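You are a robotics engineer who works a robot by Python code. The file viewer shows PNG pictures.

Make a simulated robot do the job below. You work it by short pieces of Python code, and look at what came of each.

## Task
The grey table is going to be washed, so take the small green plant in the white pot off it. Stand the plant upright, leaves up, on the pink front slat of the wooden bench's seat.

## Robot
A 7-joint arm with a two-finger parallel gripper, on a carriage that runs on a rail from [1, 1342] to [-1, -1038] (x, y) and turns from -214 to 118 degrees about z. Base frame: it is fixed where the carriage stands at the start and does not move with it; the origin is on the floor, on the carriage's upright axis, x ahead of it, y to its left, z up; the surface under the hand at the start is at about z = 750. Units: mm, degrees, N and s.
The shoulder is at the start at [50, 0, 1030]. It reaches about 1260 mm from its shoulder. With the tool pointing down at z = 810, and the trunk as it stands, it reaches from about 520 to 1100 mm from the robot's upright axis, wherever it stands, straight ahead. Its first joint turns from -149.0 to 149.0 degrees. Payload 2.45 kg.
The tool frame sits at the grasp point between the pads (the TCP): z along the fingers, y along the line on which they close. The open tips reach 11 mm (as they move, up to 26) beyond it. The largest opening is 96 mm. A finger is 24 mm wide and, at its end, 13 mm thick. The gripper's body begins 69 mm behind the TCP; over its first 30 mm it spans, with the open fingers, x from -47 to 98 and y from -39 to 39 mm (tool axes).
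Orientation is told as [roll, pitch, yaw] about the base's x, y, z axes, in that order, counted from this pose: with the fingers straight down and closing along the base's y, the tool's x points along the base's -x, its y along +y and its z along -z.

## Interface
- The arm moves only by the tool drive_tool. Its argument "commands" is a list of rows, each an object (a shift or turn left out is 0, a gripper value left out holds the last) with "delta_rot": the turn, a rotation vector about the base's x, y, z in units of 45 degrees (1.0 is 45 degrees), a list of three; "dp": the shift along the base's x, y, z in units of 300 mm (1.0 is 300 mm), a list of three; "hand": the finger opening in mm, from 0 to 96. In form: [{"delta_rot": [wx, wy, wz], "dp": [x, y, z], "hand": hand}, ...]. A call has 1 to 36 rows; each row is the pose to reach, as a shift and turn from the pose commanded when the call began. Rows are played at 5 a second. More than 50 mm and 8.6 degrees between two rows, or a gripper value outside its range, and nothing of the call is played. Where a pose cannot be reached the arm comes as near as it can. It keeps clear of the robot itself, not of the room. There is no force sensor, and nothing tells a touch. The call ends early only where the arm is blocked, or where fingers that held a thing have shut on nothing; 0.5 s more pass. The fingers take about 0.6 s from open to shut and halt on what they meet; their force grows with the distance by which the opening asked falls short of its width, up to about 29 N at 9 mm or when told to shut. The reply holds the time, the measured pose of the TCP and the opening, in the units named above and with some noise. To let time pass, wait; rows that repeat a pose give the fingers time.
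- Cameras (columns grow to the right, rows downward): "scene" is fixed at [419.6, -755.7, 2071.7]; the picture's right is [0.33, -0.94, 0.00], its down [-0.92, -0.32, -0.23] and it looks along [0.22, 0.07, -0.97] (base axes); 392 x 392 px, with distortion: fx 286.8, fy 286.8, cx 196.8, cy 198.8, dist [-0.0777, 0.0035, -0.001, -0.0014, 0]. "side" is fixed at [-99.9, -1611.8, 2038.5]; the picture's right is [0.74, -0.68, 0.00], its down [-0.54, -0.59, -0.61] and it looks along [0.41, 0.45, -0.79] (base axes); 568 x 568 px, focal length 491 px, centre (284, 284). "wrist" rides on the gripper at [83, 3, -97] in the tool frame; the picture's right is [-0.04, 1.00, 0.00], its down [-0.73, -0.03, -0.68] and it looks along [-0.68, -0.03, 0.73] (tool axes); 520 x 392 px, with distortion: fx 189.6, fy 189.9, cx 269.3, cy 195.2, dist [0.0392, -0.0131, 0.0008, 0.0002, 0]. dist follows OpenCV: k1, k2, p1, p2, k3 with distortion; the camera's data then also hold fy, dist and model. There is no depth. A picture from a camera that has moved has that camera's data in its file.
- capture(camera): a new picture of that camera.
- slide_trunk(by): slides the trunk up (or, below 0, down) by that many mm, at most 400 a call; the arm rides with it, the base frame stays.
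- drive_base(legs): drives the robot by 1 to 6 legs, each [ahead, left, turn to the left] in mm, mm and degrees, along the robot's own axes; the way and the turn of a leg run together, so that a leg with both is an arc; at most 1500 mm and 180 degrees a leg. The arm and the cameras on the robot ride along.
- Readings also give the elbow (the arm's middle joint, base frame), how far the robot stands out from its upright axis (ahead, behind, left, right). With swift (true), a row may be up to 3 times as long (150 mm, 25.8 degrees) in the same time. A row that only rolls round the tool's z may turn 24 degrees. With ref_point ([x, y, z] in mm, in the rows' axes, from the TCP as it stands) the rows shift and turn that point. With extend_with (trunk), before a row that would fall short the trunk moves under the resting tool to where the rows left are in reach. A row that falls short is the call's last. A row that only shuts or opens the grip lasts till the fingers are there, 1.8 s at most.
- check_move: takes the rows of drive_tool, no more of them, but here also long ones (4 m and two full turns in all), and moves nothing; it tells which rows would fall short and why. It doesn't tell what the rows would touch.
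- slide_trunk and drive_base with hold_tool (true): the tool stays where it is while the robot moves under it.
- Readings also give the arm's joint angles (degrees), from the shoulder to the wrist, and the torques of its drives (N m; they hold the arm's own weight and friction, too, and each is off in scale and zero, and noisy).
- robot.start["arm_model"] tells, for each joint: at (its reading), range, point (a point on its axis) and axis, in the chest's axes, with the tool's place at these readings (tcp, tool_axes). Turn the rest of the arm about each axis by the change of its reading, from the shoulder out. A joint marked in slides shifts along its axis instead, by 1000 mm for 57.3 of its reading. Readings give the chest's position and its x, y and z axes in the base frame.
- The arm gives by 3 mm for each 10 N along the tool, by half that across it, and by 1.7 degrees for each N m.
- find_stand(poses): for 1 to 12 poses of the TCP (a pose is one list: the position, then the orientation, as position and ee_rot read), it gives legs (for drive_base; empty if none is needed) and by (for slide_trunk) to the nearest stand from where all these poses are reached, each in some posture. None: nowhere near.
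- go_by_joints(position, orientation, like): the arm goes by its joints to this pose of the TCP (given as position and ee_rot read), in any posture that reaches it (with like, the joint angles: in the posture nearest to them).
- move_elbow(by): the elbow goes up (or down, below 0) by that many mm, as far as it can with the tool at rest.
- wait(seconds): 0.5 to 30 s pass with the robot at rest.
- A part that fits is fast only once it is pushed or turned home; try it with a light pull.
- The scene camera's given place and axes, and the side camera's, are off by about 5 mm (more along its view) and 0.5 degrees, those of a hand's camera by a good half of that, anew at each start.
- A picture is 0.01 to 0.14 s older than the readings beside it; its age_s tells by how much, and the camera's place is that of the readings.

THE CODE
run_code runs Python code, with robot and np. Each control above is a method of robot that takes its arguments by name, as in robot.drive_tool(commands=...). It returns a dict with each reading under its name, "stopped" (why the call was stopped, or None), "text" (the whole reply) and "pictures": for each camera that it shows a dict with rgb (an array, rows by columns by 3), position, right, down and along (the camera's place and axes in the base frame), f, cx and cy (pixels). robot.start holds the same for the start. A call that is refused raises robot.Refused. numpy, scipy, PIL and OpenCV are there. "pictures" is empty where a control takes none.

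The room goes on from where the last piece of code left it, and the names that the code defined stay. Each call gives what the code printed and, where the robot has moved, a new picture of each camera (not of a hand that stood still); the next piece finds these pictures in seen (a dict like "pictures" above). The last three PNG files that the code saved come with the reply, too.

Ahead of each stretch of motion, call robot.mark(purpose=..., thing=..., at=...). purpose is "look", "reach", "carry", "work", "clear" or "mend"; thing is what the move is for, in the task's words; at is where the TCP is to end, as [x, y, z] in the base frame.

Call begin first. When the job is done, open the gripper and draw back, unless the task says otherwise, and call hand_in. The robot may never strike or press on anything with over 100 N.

Request:
begin()

```text
The code runs in /workdir/runs/start0.
time: 0.0
position: [655.2, -79.6, 1010.1]
ee_rot: [0.0, -0.1, -0.1]
finger_gap: 96.1
joint angles: [7.5, 107.9, 3.1, 7.2, 0.0, -107.9, -7.5]
joint torques: [-0.87, 20.45, 11.6, 9.09, -0.03, 0.02, -0.03]
elbow: [561.4, -64.8, 1197.6]
trunk travel left (down, up): [-535.0, 175.0]
robot x, y, heading: [0.7, -5.5, 0.0]
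stands out: [702.0, 267.0, 1552.0, 1248.0]
chest position: [-0.2, 0.4, 1029.9]
chest axes: [[1.0, 0.0, 0.0], [0.0, 1.0, 0.0], [0.0, 0.0, 1.0]]
at 0 s; pictures: scene, wrist, side
```

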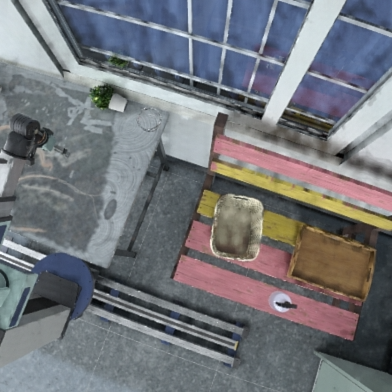

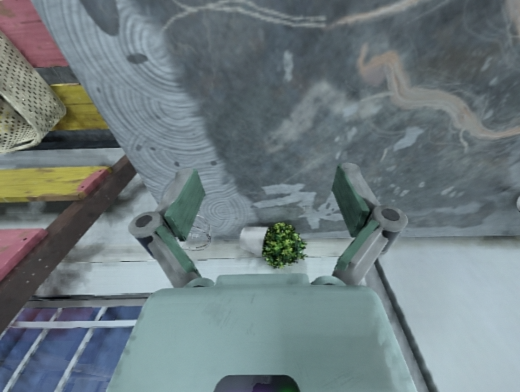

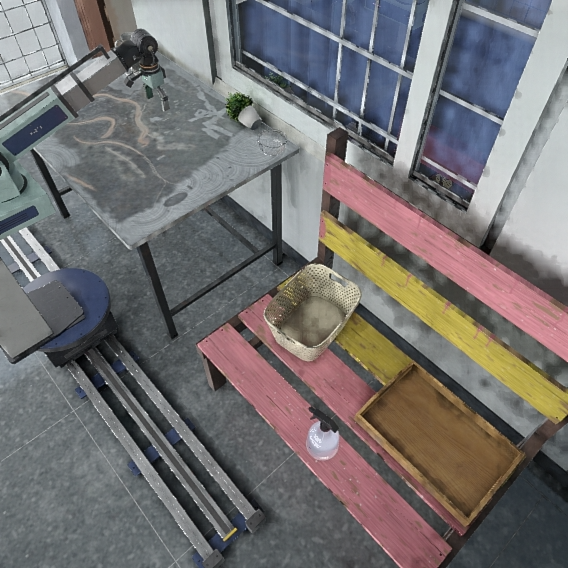

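```python
from PIL import Image
import cv2, json
S=robot.start
print({k:v for k,v in S.items() if k not in ('pictures','text')})
P=S['pictures']
for k,v in P.items():
    print(k,{a:b for a,b in v.items() if a!='rgb'})
def crop(p,box,sc,name):
    im=Image.fromarray(p['rgb']).crop(box)
    im=im.resize((im.width*sc,im.height*sc),Image.BICUBIC); im.save(name)
crop(P['scene'],(75,65,175,145),10,'a.png')
crop(P['side'],(210,75,310,170),10,'b.png')
crop(P['wrist'],(170,190,330,290),7,'c.png')
```

```text
{'stopped': None, 'time': 0.0, 'position': [655.2, -79.6, 1010.1], 'ee_rot': [0.0, -0.1, -0.1], 'finger_gap': 96.1, 'joint angles': [7.5, 107.9, 3.1, 7.2, 0.0, -107.9, -7.5], 'joint torques': [-0.87, 20.45, 11.6, 9.09, -0.03, 0.02, -0.03], 'elbow': [561.4, -64.8, 1197.6], 'trunk travel left (down, up)': [-535.0, 175.0], 'robot x, y, heading': [0.7, -5.5, 0.0], 'stands out': [702.0, 267.0, 1552.0, 1248.0], 'chest position': [-0.2, 0.4, 1029.9], 'chest axes': [[1.0, 0.0, 0.0], [0.0, 1.0, 0.0], [0.0, 0.0, 1.0]], 'arm_model': {'at': [7.47, 107.85, 3.12, 7.24, 0.0, -107.85, -7.47], 'range': [[-147.0, 147.0], [38.0, 138.0], [0.0, 17.0], [0.0, 17.0], [-164.0, 164.0], [-115.0, 115.0], [-172.0, 172.0]], 'point': [[50.0, 0.0, -130.0], [50.0, 0.0, 0.0], [422.3, -48.8, 121.0], [560.5, -66.9, 165.8], [560.5, -66.9, 165.8], [654.9, -79.3, 196.5], [654.9, -79.3, 131.5]], 'axis': [[0.0, 0.0, -1.0], [-0.13, -0.9915, 0.0], [0.9438, -0.1237, 0.3066], [0.9438, -0.1237, 0.3066], [0.9438, -0.1237, 0.3066], [-0.13, -0.9915, 0.0001], [0.0, -0.0001, -1.0]], 'slides': [False, False, True, True, False, False, False], 'tcp': [654.9, -79.3, -20.1], 'tool_axes': [[-1.0, 0.0001, 0.0], [0.0001, 1.0, -0.0001], [0.0, -0.0001, -1.0]]}}
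scene {'position': array([ 419.6, -755.7, 2071.7]), 'right': array([ 0.3281, -0.9446,  0.    ]), 'down': array([-0.9197, -0.3195, -0.2283]), 'along': array([ 0.2157,  0.0749, -0.9736]), 'f': 286.8, 'cx': 196.8, 'cy': 198.8, 'fy': 286.8, 'dist': array([-0.0777,  0.0035, -0.001 , -0.0014,  0.    ]), 'model': 'radial', 'age_s': 0.073}
wrist {'position': array([ 573.5,  -75.2, 1106.4]), 'right': array([ 0.0399,  0.9992, -0.0012]), 'down': array([ 0.7336, -0.0285,  0.679 ]), 'along': array([ 0.6784, -0.028 , -0.7342]), 'f': 189.6, 'cx': 269.3, 'cy': 195.2, 'fy': 189.9, 'dist': array([ 0.0392, -0.0131,  0.0008,  0.0002,  0.    ]), 'model': 'radial', 'age_s': 0.097}
side {'position': array([  -99.9, -1611.8,  2038.5]), 'right': array([ 0.7377, -0.6751,  0.    ]), 'down': array([-0.5357, -0.5854, -0.6085]), 'along': array([ 0.4108,  0.4489, -0.7935]), 'f': 491.3, 'cx': 284.0, 'cy': 284.0, 'age_s': 0.069}
at 0 s; pictures: a.png, b.png, c.png
```

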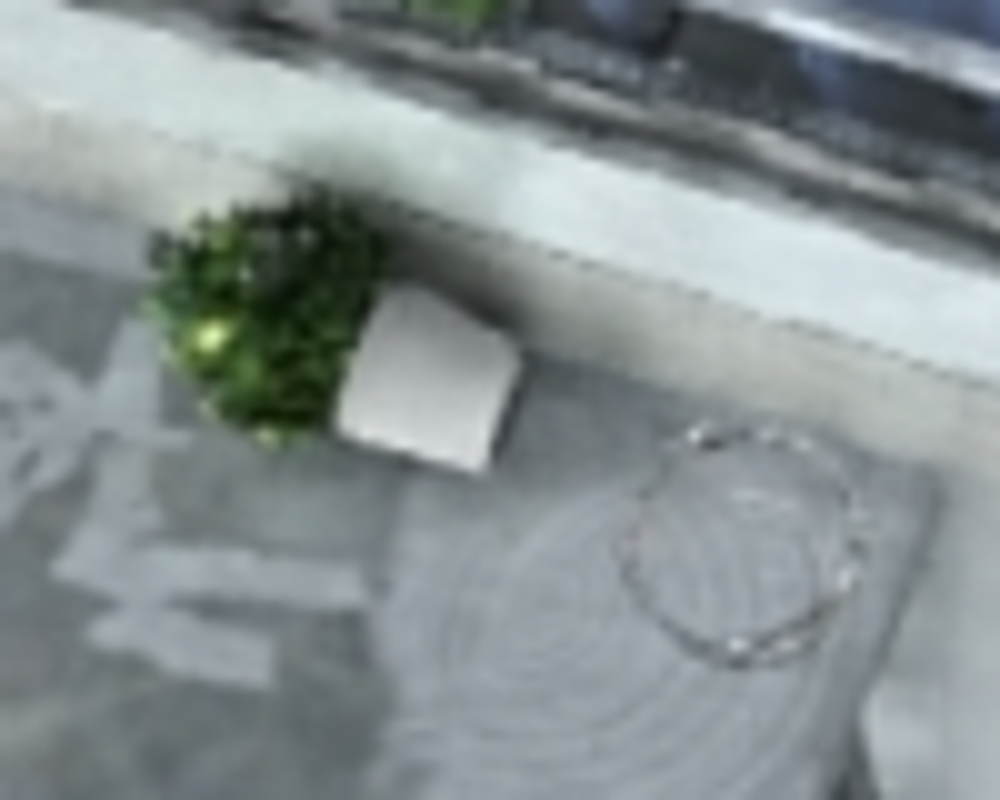

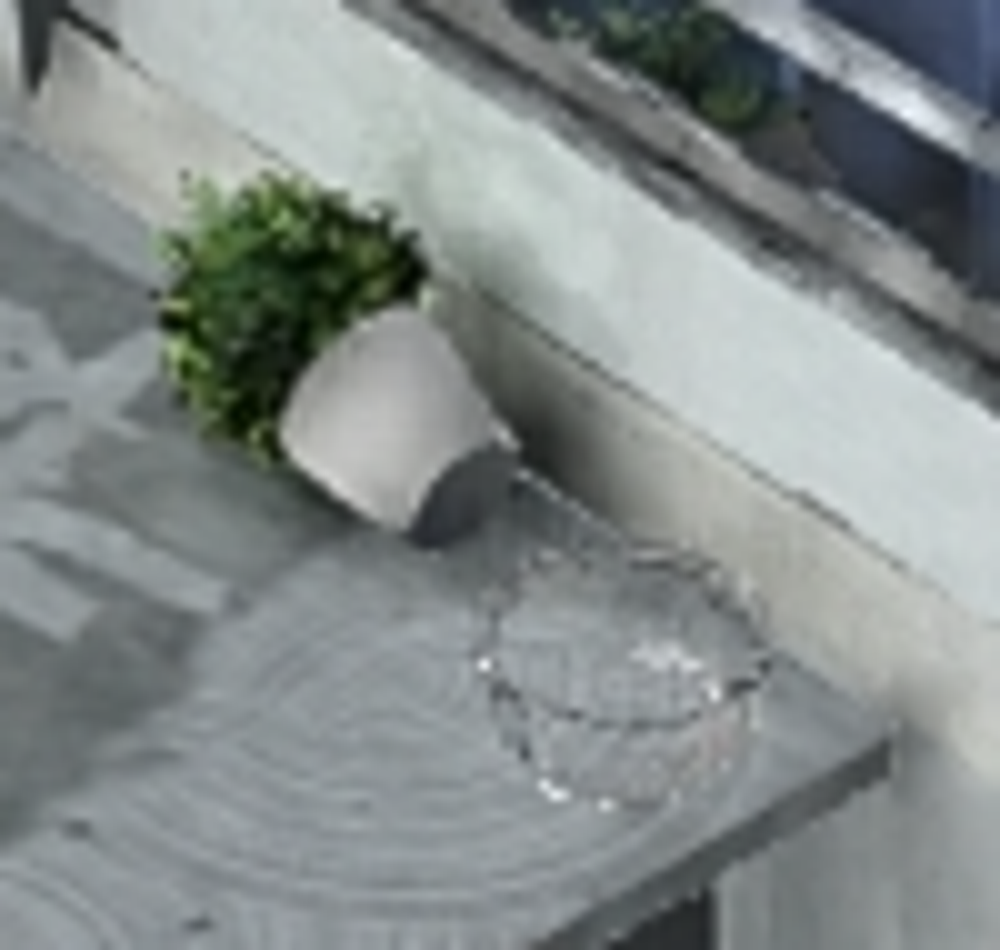

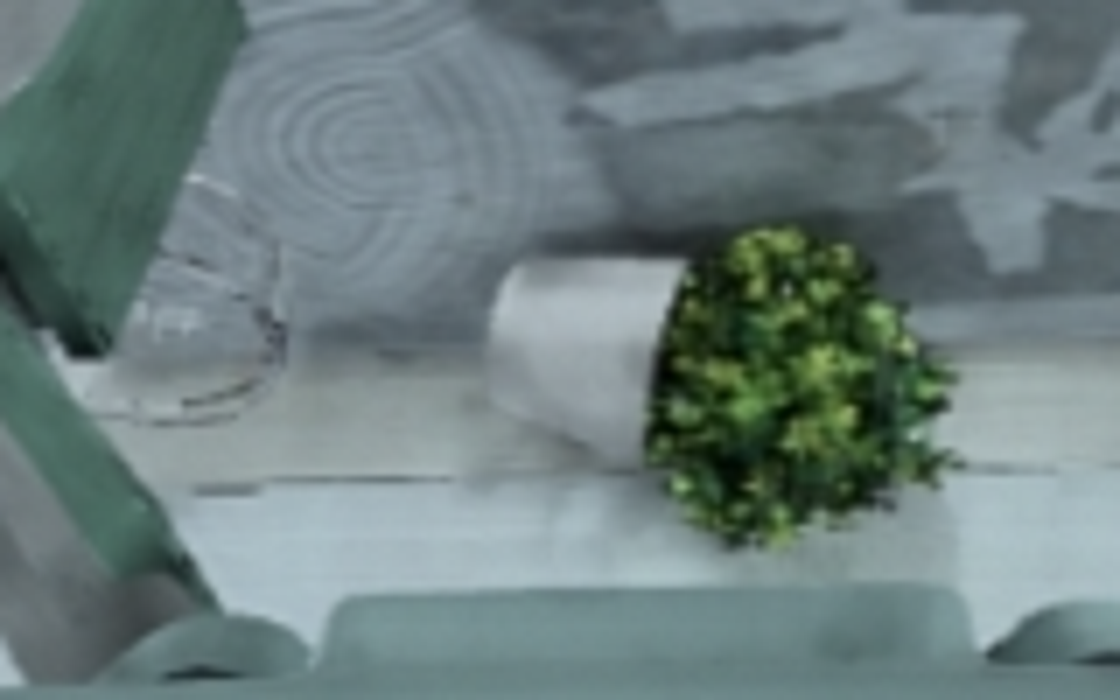

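```python
def Kd(p):
    K=np.array([[p['f'],0,p['cx']],[0,p.get('fy',p['f']),p['cy']],[0,0,1.]])
    d=np.array(p.get('dist',np.zeros(5)),float)
    return K,d
def Rm(p): return np.array([p['right'],p['down'],p['along']],float)
def ray(p,uv):
    K,d=Kd(p)
    n=cv2.undistortPointsIter(np.array([[uv]],float),K,d,None,None,(3,100,1e-9))[0,0]
    v=Rm(p).T@np.array([n[0],n[1],1.]); return np.array(p['position'],float),v/np.linalg.norm(v)
def proj(p,X):
    K,d=Kd(p); X=np.atleast_2d(np.array(X,float))
    c=(X-np.array(p['position']))@Rm(p).T
    return cv2.projectPoints(c,np.zeros(3),np.zeros(3),K,d)[0][:,0]
def onz(p,uv,z):
    o,v=ray(p,uv); return o+v*(z-o[2])/v[2]
def tri(*obs):
    A=np.zeros((3,3));b=np.zeros(3);rs=[]
    for p,uv in obs:
        o,v=ray(p,uv);M=np.eye(3)-np.outer(v,v);A+=M;b+=M@o;rs.append((o,M))
    X=np.linalg.solve(A,b)
    return X.round(1),[round(float(np.linalg.norm(M@(X-o))),1) for o,M in rs]
np.set_printoptions(suppress=True,precision=2)
sc,sd,wr=P['scene'],P['side'],P['wrist']
A=lambda x,y:(75+x/10-.5,65+y/10-.5)
B=lambda x,y:(210+x/10-.5,75+y/10-.5)
C=lambda x,y:(170+x/7-.5,190+y/7-.5)
print('foliage',tri((sc,A(275,315)),(sd,B(295,315)),(wr,C(795,390))))
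print('pot bottom',tri((sc,A(503,412)),(sd,B(465,495)),(wr,C(510,335))))
print('pot top',tri((sc,A(368,358)),(sd,B(350,372)),(wr,C(670,362))))
print('table corner',tri((sc,A(940,475)),(sd,B(893,735))))
print('bowl rim',tri((sc,A(742,545)),(sd,B(625,640))))
crop(sc,(0,0,392,392),3,'a.png')
crop(sd,(0,0,568,568),2,'b.png')
crop(wr,(0,0,520,392),2,'c.png')
```

```text
foliage (array([1049.1,  -49.1,  807.2]), [15.2, 10.4, 6.8])
pot bottom (array([1045.2, -168. ,  780. ]), [14.4, 9.7, 6.7])
pot top (array([1040.9,  -99.3,  802.7]), [12.2, 8.6, 9.3])
table corner (array([1121.6, -360.3,  716.3]), [7.7, 7.7])
bowl rim (array([1020.1, -301. ,  782.8]), [9.0, 9.0])
at 0 s; pictures: a.png, b.png, c.png
```

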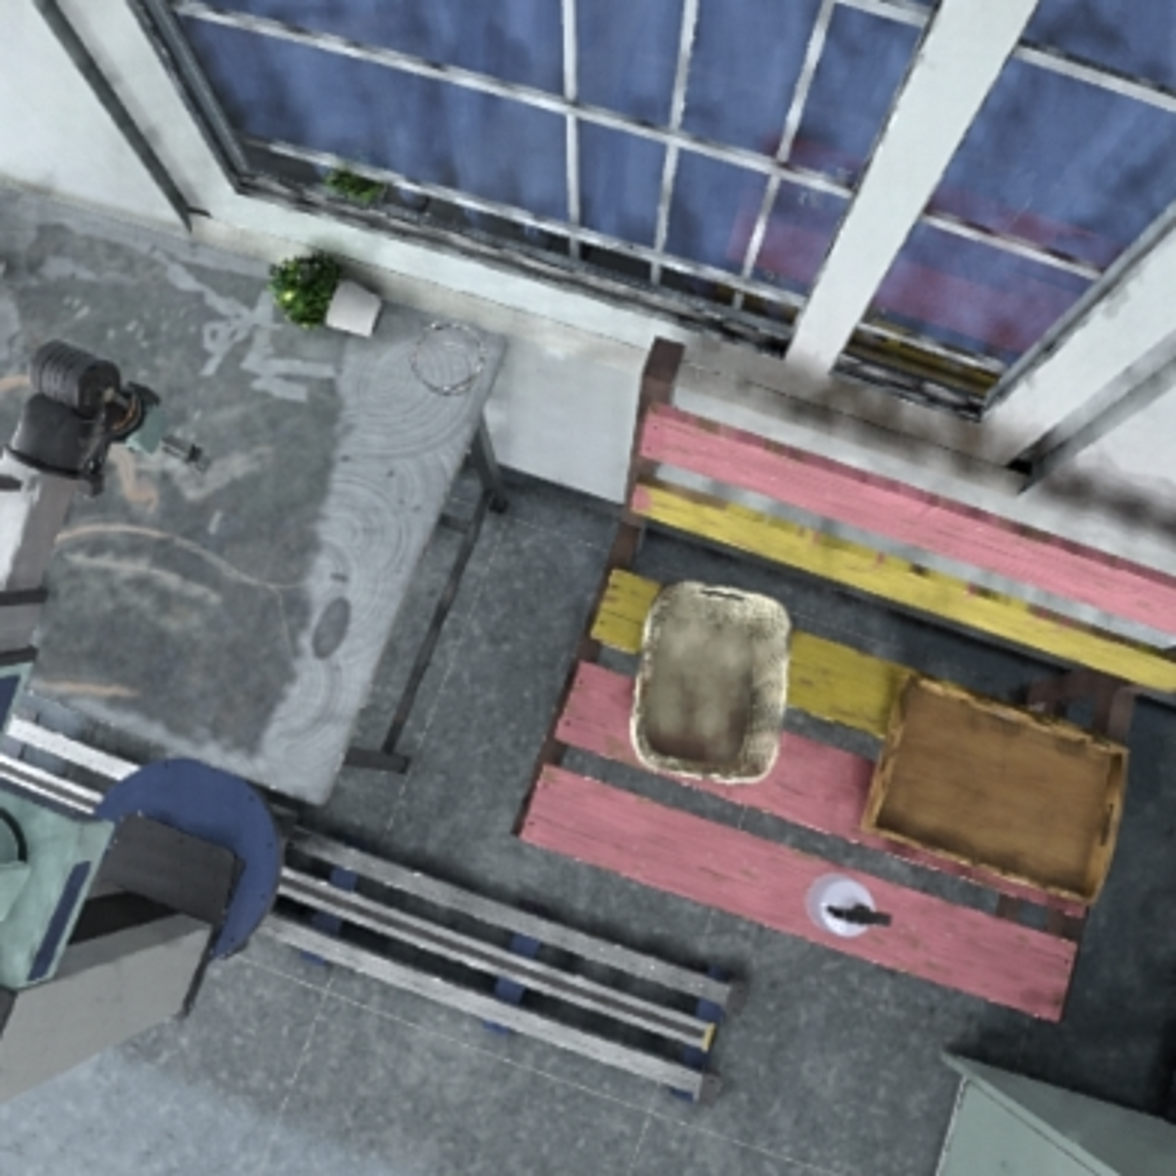

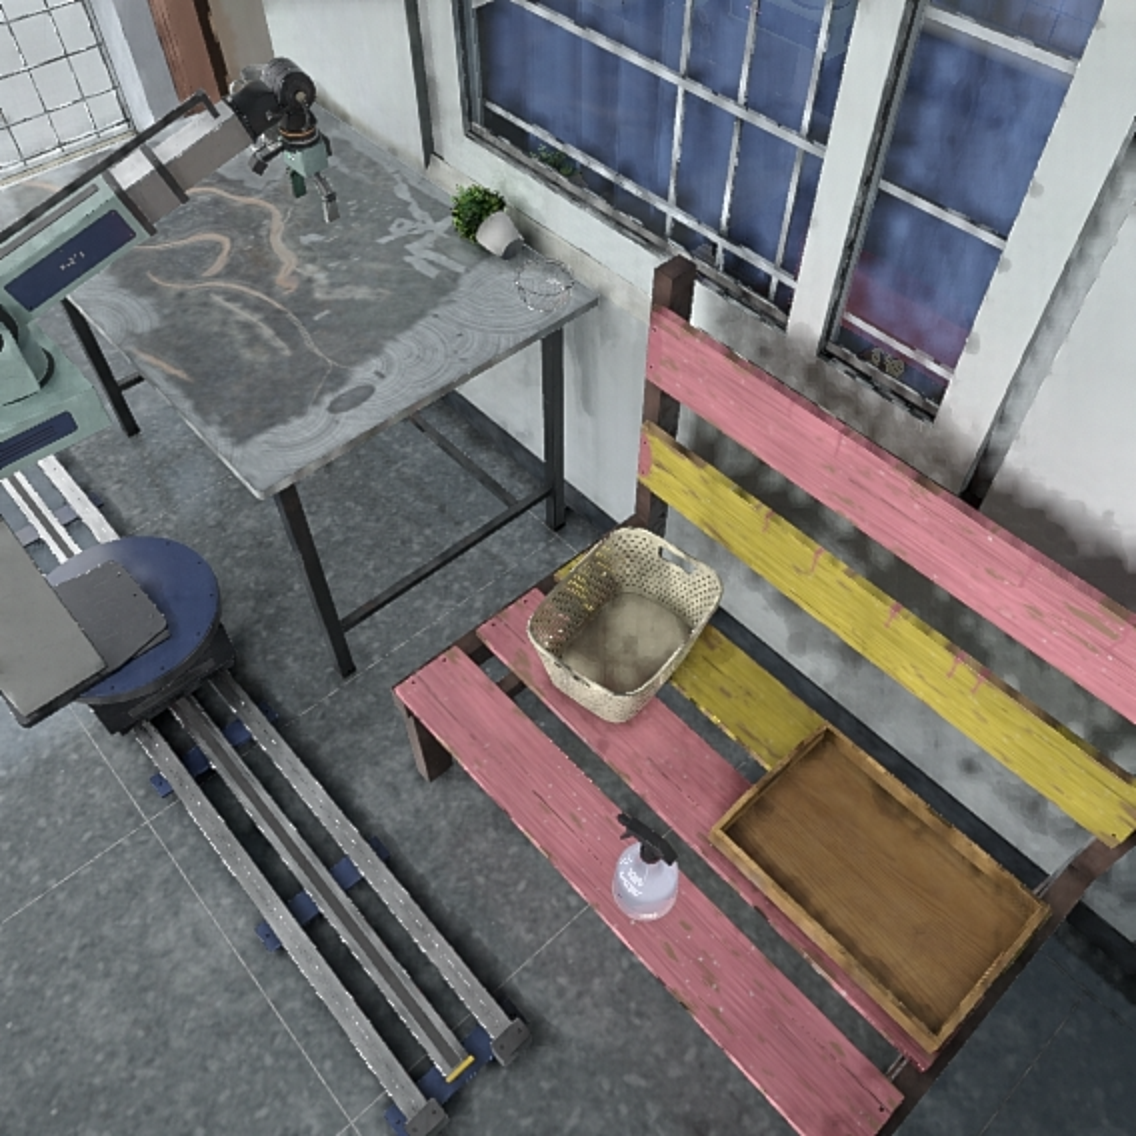

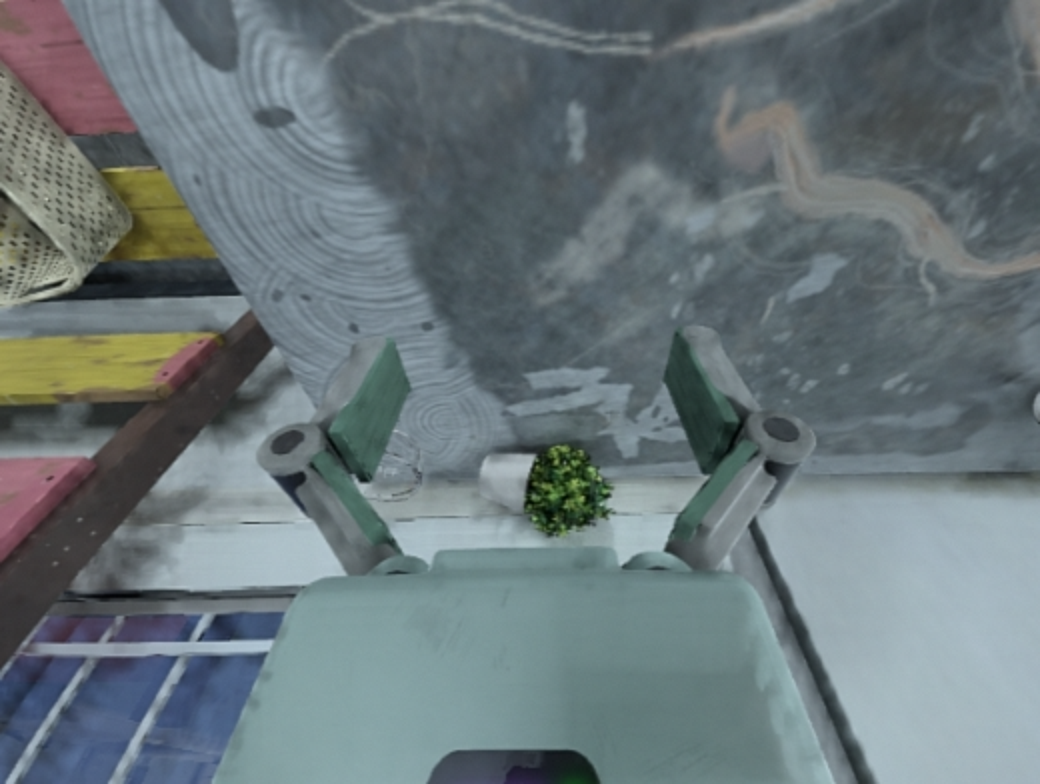

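```python
def avg(cam,n=8):
    ps=[robot.capture(camera=cam)['pictures'][cam] for i in range(n)]
    p=dict(ps[-1]); p['rgb']=np.mean([q['rgb'].astype(float) for q in ps],0).round().astype(np.uint8)
    for k in ('position','right','down','along'): p[k]=np.mean([q[k] for q in ps],0)
    return p
sc0,sd0,wr0=avg('scene'),avg('side'),avg('wrist')
def ortho(p,z,x0,x1,y0,y1,s):
    # picture: up=+x, left=+y
    xs=np.arange(x1,x0,-1/s); ys=np.arange(y1,y0,-1/s)
    Y,X=np.meshgrid(ys,xs)
    pts=np.stack([X.ravel(),Y.ravel(),np.full(X.size,z)],1)
    K,d=Kd(p); c=(pts-np.array(p['position']))@Rm(p).T
    x=c[:,0]/c[:,2];y=c[:,1]/c[:,2];r2=x*x+y*y
    k=1+d[0]*r2+d[1]*r2**2
    u=(x*k+2*d[2]*x*y+d[3]*(r2+2*x*x))*K[0,0]+K[0,2]; v=(y*k+d[2]*(r2+2*y*y)+2*d[3]*x*y)*K[1,1]+K[1,2]
    u[(c[:,2]<=0)|(r2>4)]=-10
    return cv2.remap(p['rgb'],u.reshape(X.shape).astype('f4'),v.reshape(X.shape).astype('f4'),cv2.INTER_CUBIC)
def grid(im,x0,x1,y0,y1,s,step=100):
    im=im.copy()
    for x in range(int(np.ceil(x0/step))*step,x1,step):
        r=int((x1-x)*s); cv2.putText(im,str(x),(0,r),0,.4,(255,255,0),1)
        for y in range(int(np.ceil(y0/step))*step,y1,step):
            c=int((y1-y)*s); cv2.drawMarker(im,(c,r),(255,0,0),0,7,1)
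    for y in range(int(np.ceil(y0/step))*step,y1,step):
        cv2.putText(im,str(y),(int((y1-y)*s),12),0,.4,(255,255,0),1)
    return im
for p,n in ((sc0,'a'),(sd0,'b'),(wr0,'c')):
    a=(300,1200,-450,450,1.2)
    Image.fromarray(grid(ortho(p,750,*a),*a)).save(n+'.png')
print(robot.capture(camera='side')['time'])
```

```text
Traceback (most recent call last):
  File "code3", line 31, in <module>
    print(robot.capture(camera='side')['time'])
          ~~~~~~~~~~~~~~~~~~~~~~~~~~~~^^^^^^^^
KeyError: 'time'
at 0 s; pictures: a.png, b.png, c.png
```

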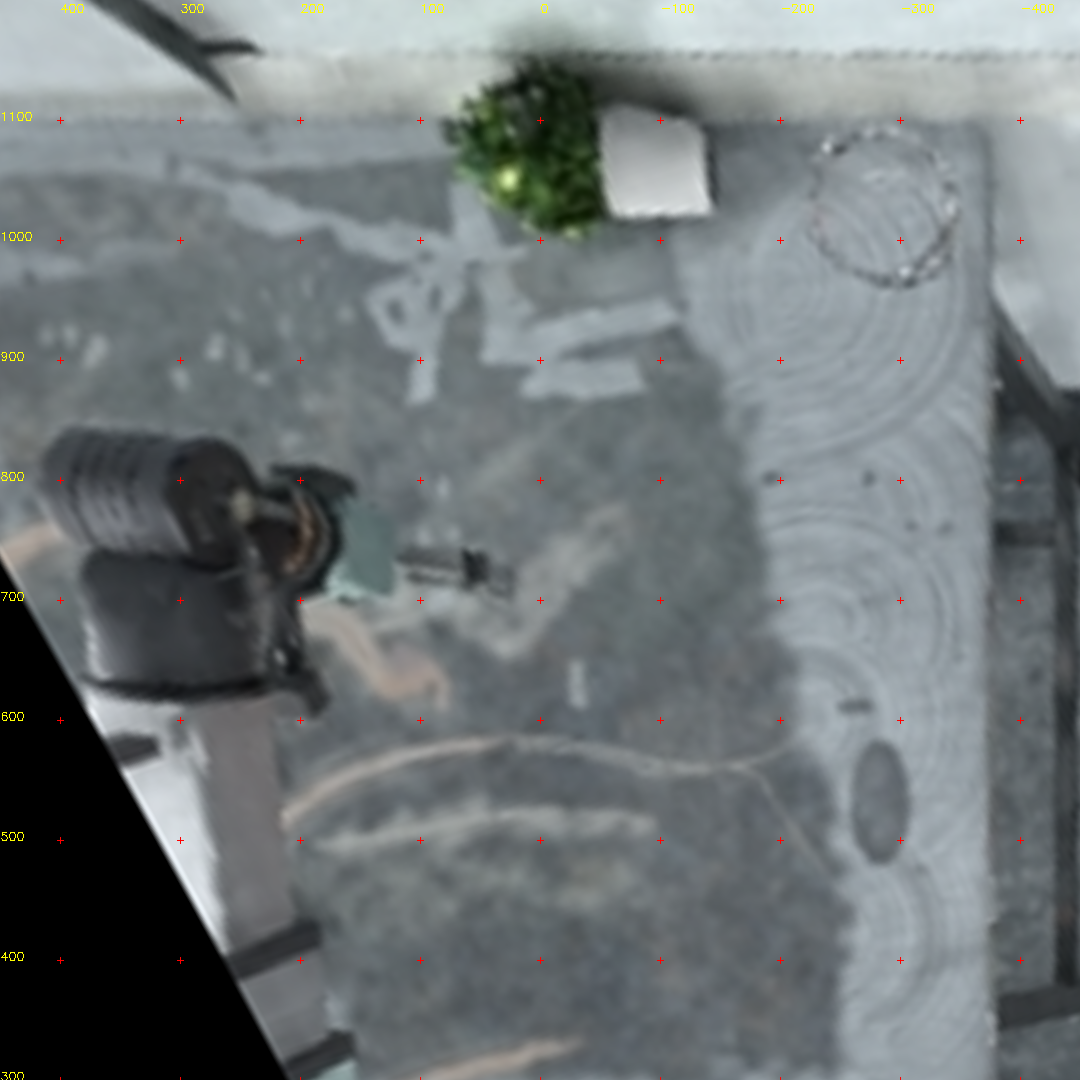

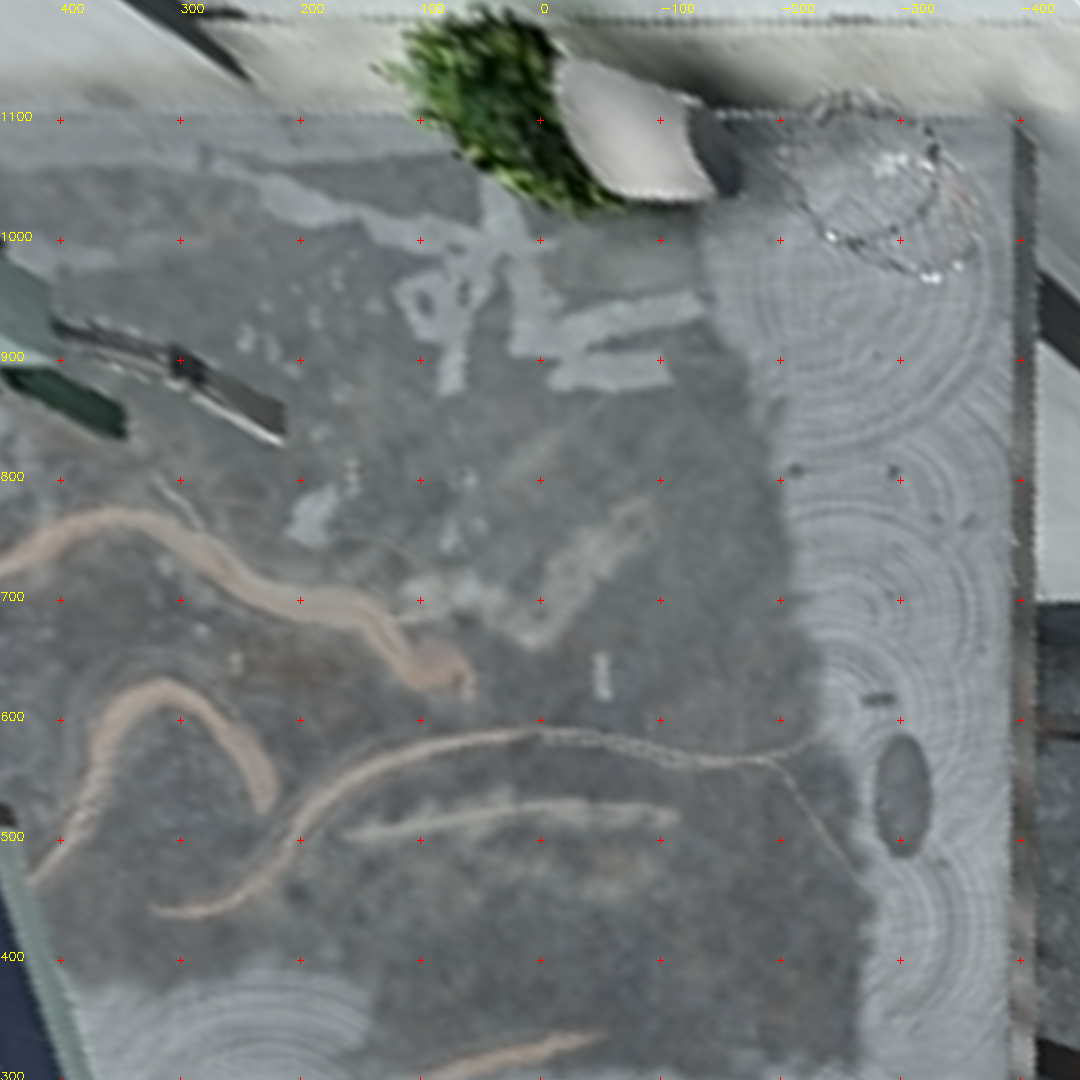

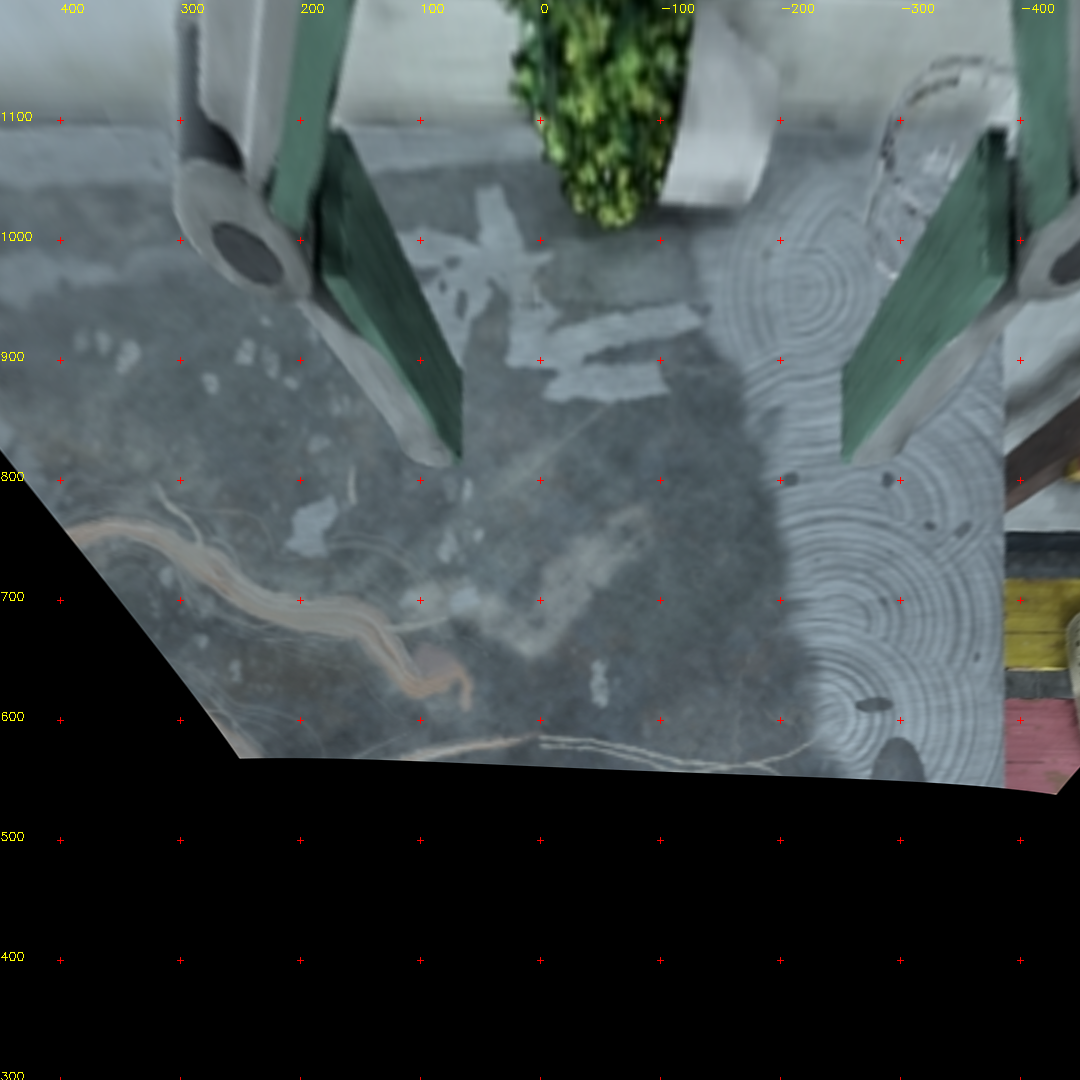

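```python
A3=lambda x,y:(x/3-.5,y/3-.5); B2=lambda x,y:(x/2-.5,y/2-.5)
for n,a,b in [('front-left',(520,838),(396,690)),('back-left',(546,765),(455,647)),('mid front-left',(556,738),(477,631)),('mid back-left',(582,661),(535,589)),('back right',(1077,942),(903,1097)),('tray',(861,827),(711,832))]:
    print(n,tri((sc0,A3(*a)),(sd0,B2(*b))))
for p,n in ((sc0,'a'),(sd0,'b')):
    a=(150,1100,-1800,-500,1.0)
    Image.fromarray(grid(ortho(p,450,*a),*a)).save(n+'.png')
a=(-400,1200,-1500,-200,0.55)
Image.fromarray(np.hstack([grid(ortho(p,0,*a),*a) for p in (sc0,sd0)])).save('c.png')
```

```text
front-left (array([ 309.2, -653. ,  365. ]), [6.3, 6.3])
back-left (array([ 456.5, -653.2,  365.9]), [6.2, 6.2])
mid front-left (array([ 512.6, -654.4,  368.5]), [6.7, 6.7])
mid back-left (array([ 674. , -651.1,  361.6]), [5.8, 5.8])
back right (array([  462.4, -1753.8,   342.2]), [3.8, 3.8])
tray (array([  542.5, -1270.1,   377.9]), [7.7, 7.7])
at 0 s; pictures: a.png, b.png, c.png
```

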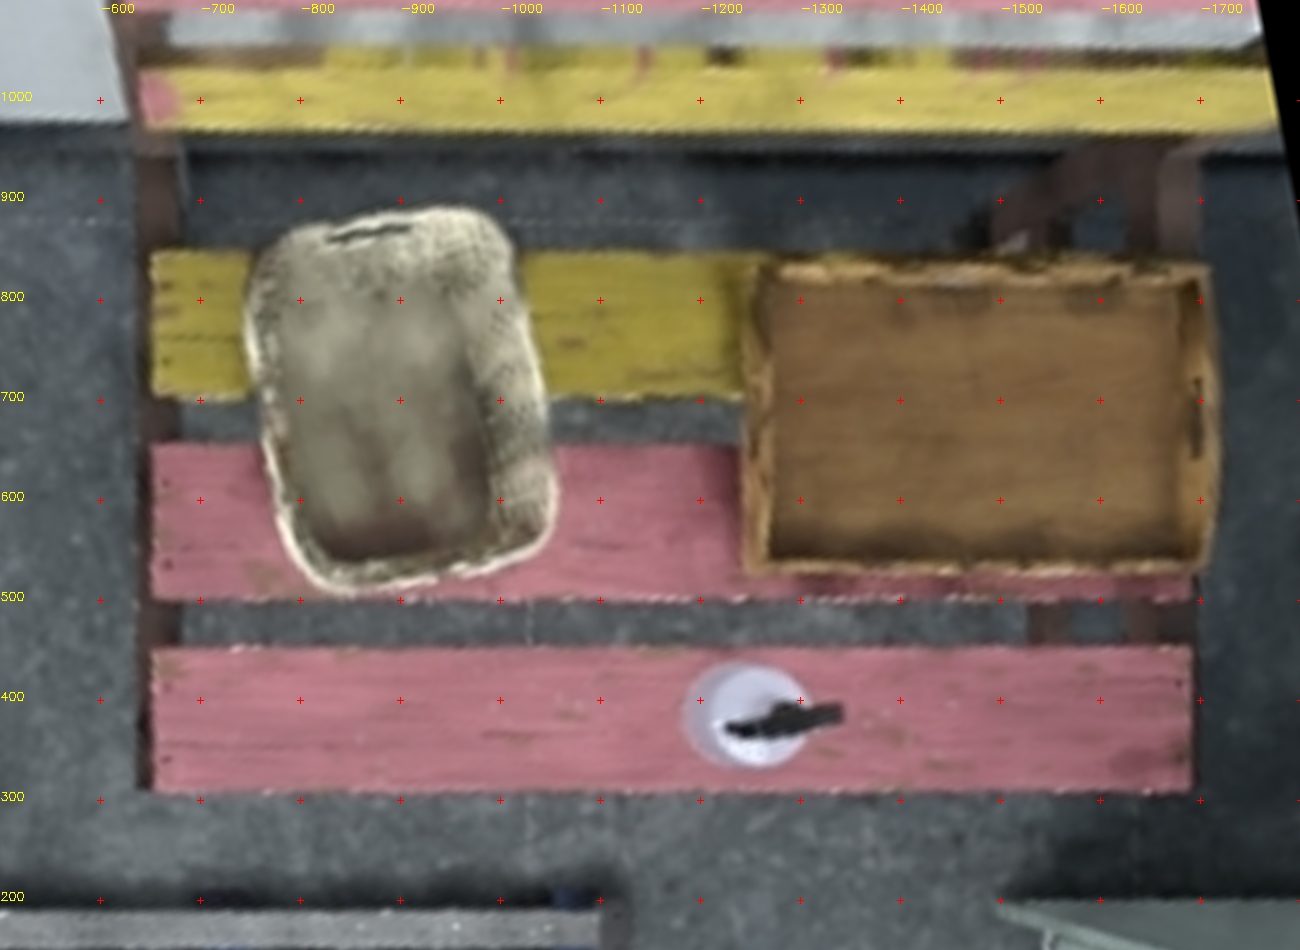

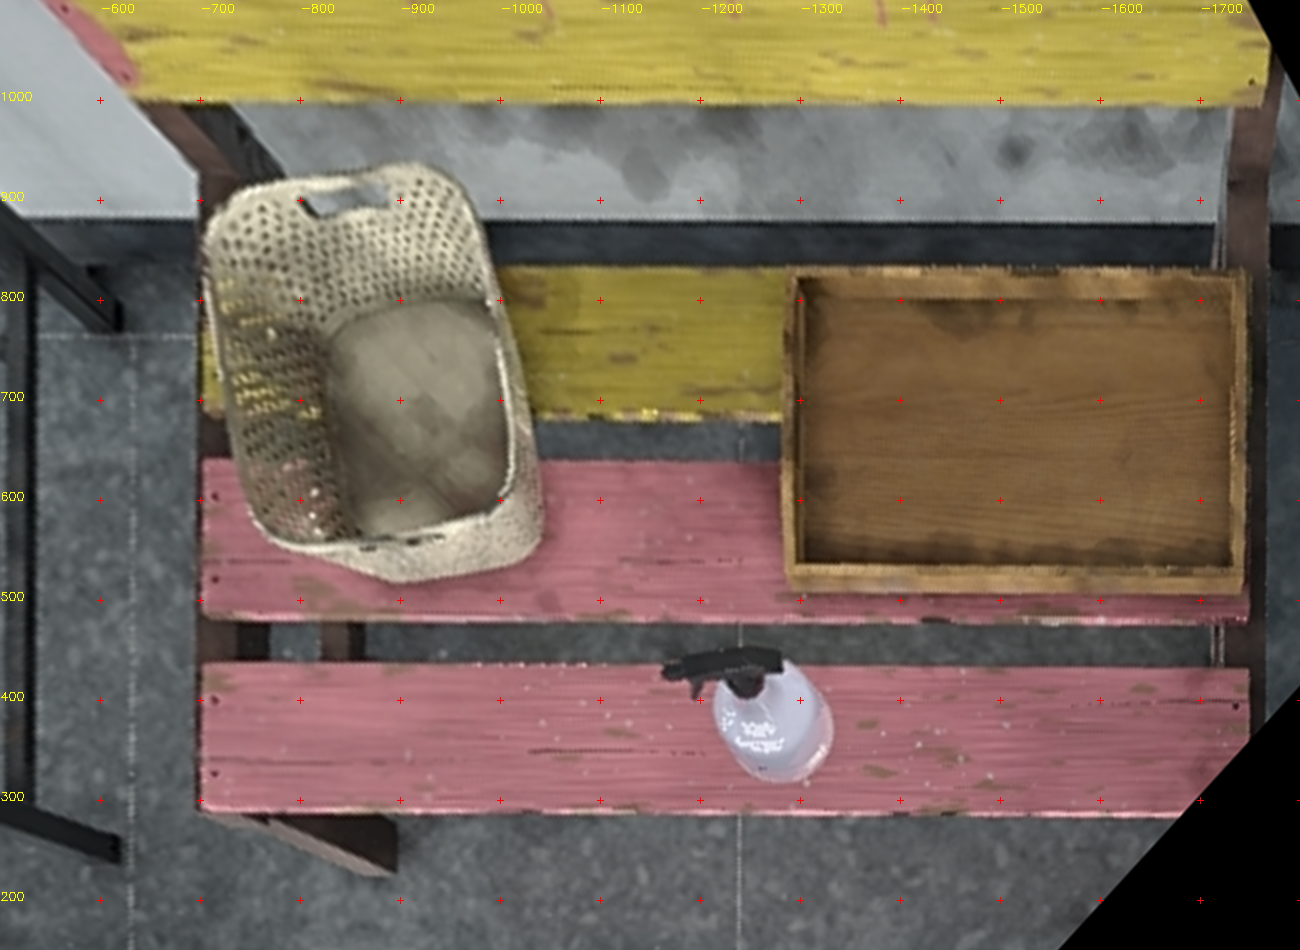

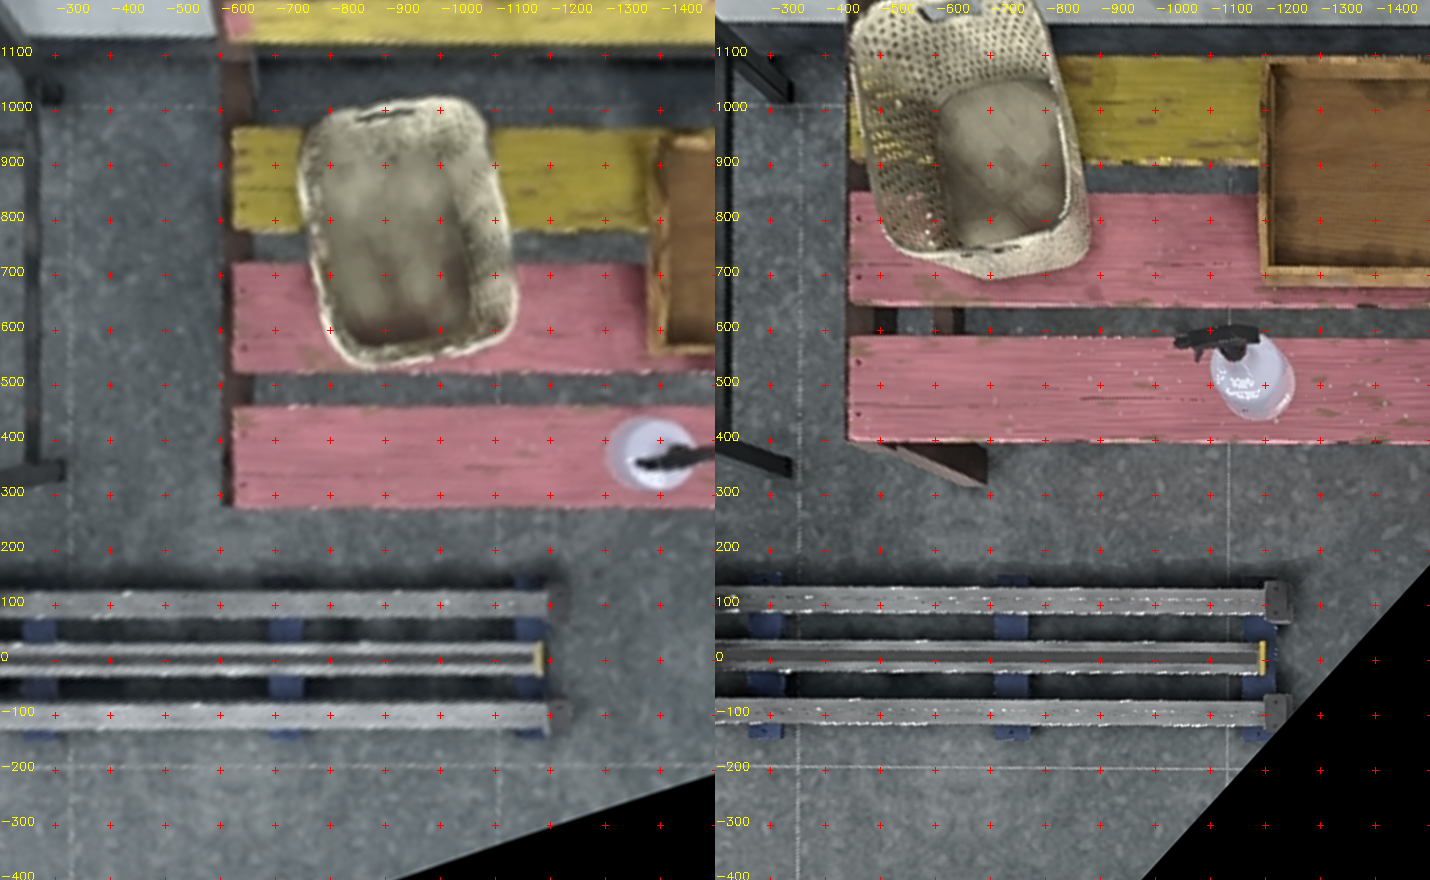

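```python
from scipy.optimize import least_squares
from scipy.spatial.transform import Rotation as Rot
def hp(im,s1=2.5,s2=14):
    g=im.astype('f4'); return cv2.GaussianBlur(g,(0,0),s1)-cv2.GaussianBlur(g,(0,0),s2)
def match(pa,pb,z,x,y,h=40,m=30,s=1):
    a=ortho(pa,z,x-h-m,x+h+m,y-h-m,y+h+m,s); b=ortho(pb,z,x-h-m,x+h+m,y-h-m,y+h+m,s)
    if (a.sum(2)==0).mean()>.01 or (b.sum(2)==0).mean()>.01: return None
    M=int(m*s)
    a=hp(a)[M:-M,M:-M]; b=hp(b)
    r=cv2.matchTemplate(b,a,cv2.TM_CCOEFF_NORMED); _,mx,_,(c,rr)=cv2.minMaxLoc(r)
    if not(0<c<r.shape[1]-1 and 0<rr<r.shape[0]-1): return None
    sub=lambda l,c0,r_:(l-r_)/(2*(l-2*c0+r_))
    cc=c+sub(r[rr,c-1],r[rr,c],r[rr,c+1]); r2=rr+sub(r[rr-1,c],r[rr,c],r[rr+1,c])
    return mx,np.array([x-(r2-M)/s,y-(cc-M)/s,z])
cams={'sc':sc0,'sd':sd0,'w0':wr0}
obs=[]
def add(plane,z,x,y,ref,others,th=.7,**k):
    o={ref:proj(cams[ref],[x,y,z])[0]}; d={}
    for n in others:
        r=match(cams[ref],cams[n],z,x,y,**k)
        if r and r[0]>th: o[n]=proj(cams[n],r[1])[0]; d[n]=(round(r[0],2),(r[1]-[x,y,z])[:2].round(1))
    if len(o)>1: obs.append((plane,np.array([x,y],float),o)); print(plane,x,y,d)
for x in range(340,1000,70):
    for y in range(-320,420,70): add('t',750,x,y,'sd',['sc','w0'],th=.8)
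for x in (380,570):
    for y in range(-1680,-660,60): add('b',400,x,y,'sd',['sc'],th=.65)
for x,y in [(-195,-340),(-195,-1120),(1005,-345),(220,-1120),(230,-340),(-300,-700),(-300,-900),(500,-450),(700,-420),(220,-900)]: add('f',0,x,y,'sd',['sc'],th=.5,h=45,m=40)
```

```text
t 340 -320 {'sc': (0.89, array([-4.2, 17.5]))}
t 340 -250 {'sc': (0.99, array([-5. , 17.7]))}
t 340 -180 {'sc': (0.98, array([-5.8, 18. ]))}
t 340 -110 {'sc': (0.98, array([-6.3, 18.4]))}
t 340 -40 {'sc': (0.99, array([-6.7, 18.9]))}
t 340 30 {'sc': (0.99, array([-7. , 19.1]))}
t 340 100 {'sc': (0.85, array([-6.4, 15.3]))}
t 410 -320 {'sc': (0.9, array([-5.2, 17.6]))}
t 410 -250 {'sc': (0.99, array([-5.3, 18.2]))}
t 410 -180 {'sc': (0.98, array([-5.9, 18.4]))}
t 410 -110 {'sc': (0.97, array([-6.5, 19.1]))}
t 410 -40 {'sc': (0.94, array([-7. , 19.9]))}
t 410 30 {'sc': (0.98, array([-7. , 19.8]))}
t 410 100 {'sc': (0.97, array([-7.7, 20.6]))}
t 480 -320 {'sc': (0.98, array([-5.2, 18.6]))}
t 480 -250 {'sc': (0.99, array([-5.6, 18.8]))}
t 480 -180 {'sc': (0.98, array([-5.8, 19.2]))}
t 480 -110 {'sc': (0.99, array([-6.3, 19.5]))}
t 480 -40 {'sc': (0.99, array([-6.8, 20. ]))}
t 480 30 {'sc': (0.99, array([-7.2, 20.4]))}
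t 480 100 {'sc': (0.99, array([-7.7, 21.5]))}
t 550 -320 {'sc': (0.99, array([-5.6, 18.9]))}
t 550 -250 {'sc': (0.99, array([-5.6, 19.2]))}
t 550 -180 {'sc': (0.97, array([-5.7, 19.5]))}
t 550 -110 {'sc': (0.99, array([-6.2, 19.9]))}
t 550 -40 {'sc': (0.99, array([-6.7, 20.2]))}
t 550 30 {'sc': (0.99, array([-7.1, 20.9]))}
t 550 100 {'sc': (0.99, array([-7.1, 21.1]))}
t 550 170 {'sc': (0.87, array([-4.8, 16.3]))}
t 620 -320 {'sc': (0.98, array([-5.3, 19.2])), 'w0': (0.98, array([-4. ,  4.1]))}
t 620 -250 {'sc': (0.98, array([-5.5, 19.6])), 'w0': (0.98, array([-4.4,  4.1]))}
t 620 -180 {'sc': (0.97, array([-5.8, 20.3]))}
t 620 -110 {'sc': (0.96, array([-6.2, 20.4]))}
t 620 -40 {'sc': (0.99, array([-6.4, 21. ]))}
t 620 30 {'sc': (0.99, array([-7. , 21.4]))}
t 620 100 {'sc': (0.99, array([-7., 22.]))}
t 690 -320 {'sc': (0.94, array([-5.2, 19.8])), 'w0': (0.95, array([-5.1,  4.7]))}
t 690 -250 {'sc': (0.98, array([-5.6, 19.7])), 'w0': (0.98, array([-5.5,  4.2]))}
t 690 -180 {'sc': (0.98, array([-6. , 20.8])), 'w0': (0.98, array([-5.8,  4. ]))}
t 690 -110 {'sc': (0.96, array([-6.1, 21. ])), 'w0': (0.98, array([-6.1,  3.2]))}
t 690 -40 {'sc': (0.99, array([-6.4, 21.2])), 'w0': (0.99, array([-6.7,  2.8]))}
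t 690 30 {'sc': (0.84, array([-8.1, 20.2])), 'w0': (0.99, array([-7. ,  2.2]))}
t 690 100 {'sc': (0.81, array([-8.6, 20.3])), 'w0': (0.99, array([-7.3,  1.4]))}
t 690 170 {'w0': (0.99, array([-7.8,  0.7]))}
t 760 -320 {'sc': (0.96, array([-5.3, 20.5])), 'w0': (0.96, array([-5.8,  5.1]))}
t 760 -250 {'sc': (0.95, array([-5.8, 19.6])), 'w0': (0.96, array([-6.4,  4.1]))}
t 760 -180 {'sc': (0.99, array([-6.2, 21.3])), 'w0': (0.99, array([-6.8,  4.3]))}
t 760 -110 {'sc': (0.97, array([-6.2, 21.1])), 'w0': (0.98, array([-7.2,  3.6]))}
t 760 -40 {'sc': (0.99, array([-6.2, 21.8])), 'w0': (0.99, array([-7.1,  2.9]))}
t 760 30 {'w0': (0.97, array([-7.9,  2.4]))}
t 760 100 {'w0': (0.99, array([-8. ,  1.7]))}
t 760 170 {'w0': (0.98, array([-8.8,  0.9]))}
t 760 240 {'w0': (0.98, array([-9.2,  0.3]))}
t 830 -320 {'sc': (0.96, array([-5.1, 20.9]))}
t 830 -250 {'sc': (0.94, array([-5.7, 21.2]))}
t 830 -180 {'sc': (0.98, array([-6. , 21.6])), 'w0': (0.98, array([-7.2,  4.4]))}
t 830 -110 {'sc': (0.99, array([-6. , 21.9])), 'w0': (0.98, array([-7.8,  3.9]))}
t 830 -40 {'sc': (0.98, array([-6.4, 22.3])), 'w0': (0.98, array([-8.4,  2.9]))}
t 830 30 {'sc': (0.98, array([-6.5, 22.9]))}
t 830 170 {'w0': (0.91, array([-9.7,  1.4]))}
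t 900 -320 {'sc': (0.9, array([-5.9, 22. ]))}
t 900 -250 {'sc': (0.86, array([-5.8, 21.4]))}
t 900 -180 {'sc': (0.98, array([-6. , 22.2])), 'w0': (0.98, array([-8.5,  4.7]))}
t 900 -110 {'sc': (0.99, array([-6. , 22.3])), 'w0': (0.99, array([-9. ,  4.1]))}
t 900 -40 {'sc': (0.99, array([-6.1, 22.7])), 'w0': (0.99, array([-9.1,  2.5]))}
t 900 30 {'sc': (0.99, array([-6.5, 23.6]))}
t 900 100 {'sc': (0.99, array([-6.6, 23.9]))}
t 900 170 {'sc': (0.97, array([-6.4, 24.9]))}
t 970 -180 {'sc': (0.85, array([-7. , 22.2])), 'w0': (0.91, array([-9.4,  4.5]))}
t 970 -110 {'sc': (0.96, array([-6. , 23.1])), 'w0': (0.95, array([-9.7,  4.3]))}
t 970 -40 {'sc': (0.96, array([-6.7, 23.8])), 'w0': (0.96, array([-10.6,   3.8]))}
t 970 30 {'sc': (0.98, array([-5.9, 24.1])), 'w0': (0.89, array([-10.3,   2.1]))}
t 970 100 {'sc': (0.98, array([-6.2, 24.5]))}
t 970 170 {'sc': (0.97, array([-6.8, 25. ]))}
t 970 240 {'sc': (0.96, array([-6.6, 25.7]))}
t 970 310 {'sc': (0.91, array([-7.5, 26.8]))}
t 970 380 {'sc': (0.83, array([-7.1, 28. ])), 'w0': (0.83, array([-13. ,  -0.9]))}
b 380 -1560 {'sc': (0.87, array([ 3.8, 28.9]))}
b 380 -1500 {'sc': (0.78, array([ 4.1, 27.8]))}
b 380 -1440 {'sc': (0.91, array([ 3.6, 27.1]))}
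b 380 -1140 {'sc': (0.74, array([ 1.4, 24.3]))}
b 380 -1080 {'sc': (0.87, array([ 1.2, 23.4]))}
b 380 -1020 {'sc': (0.89, array([ 1.1, 23.5]))}
b 380 -960 {'sc': (0.86, array([ 0.8, 24.1]))}
b 380 -900 {'sc': (0.92, array([ 0.4, 23.1]))}
b 380 -840 {'sc': (0.94, array([ 0.2, 23.7]))}
b 380 -780 {'sc': (0.9, array([-0.1, 23.1]))}
b 380 -720 {'sc': (0.8, array([-0.9, 22.2]))}
b 570 -1680 {'sc': (0.68, array([-1.4,  6.5]))}
b 570 -1620 {'sc': (0.67, array([-9.1,  5.8]))}
b 570 -1440 {'sc': (0.82, array([-10.4,  28.8]))}
b 570 -1320 {'sc': (0.82, array([-12.6,   0.2]))}
b 570 -1260 {'sc': (0.71, array([-14.6,   0.3]))}
b 570 -1140 {'sc': (0.8, array([ 0.4, 24.7]))}
f -195 -340 {'sc': (0.87, array([-1.3, 22.6]))}
f 1005 -345 {'sc': (0.69, array([-3.7, 28.9]))}
f 220 -1120 {'sc': (0.78, array([ 2.1, 28.6]))}
f 230 -340 {'sc': (0.85, array([-2.1, 24.6]))}
f -300 -700 {'sc': (0.97, array([ 3. , 22.2]))}
f -300 -900 {'sc': (0.96, array([ 4.7, 23.1]))}
f 220 -900 {'sc': (0.79, array([ 1.2, 25.6]))}
at 0 s; pictures: none, as the robot has not moved
```

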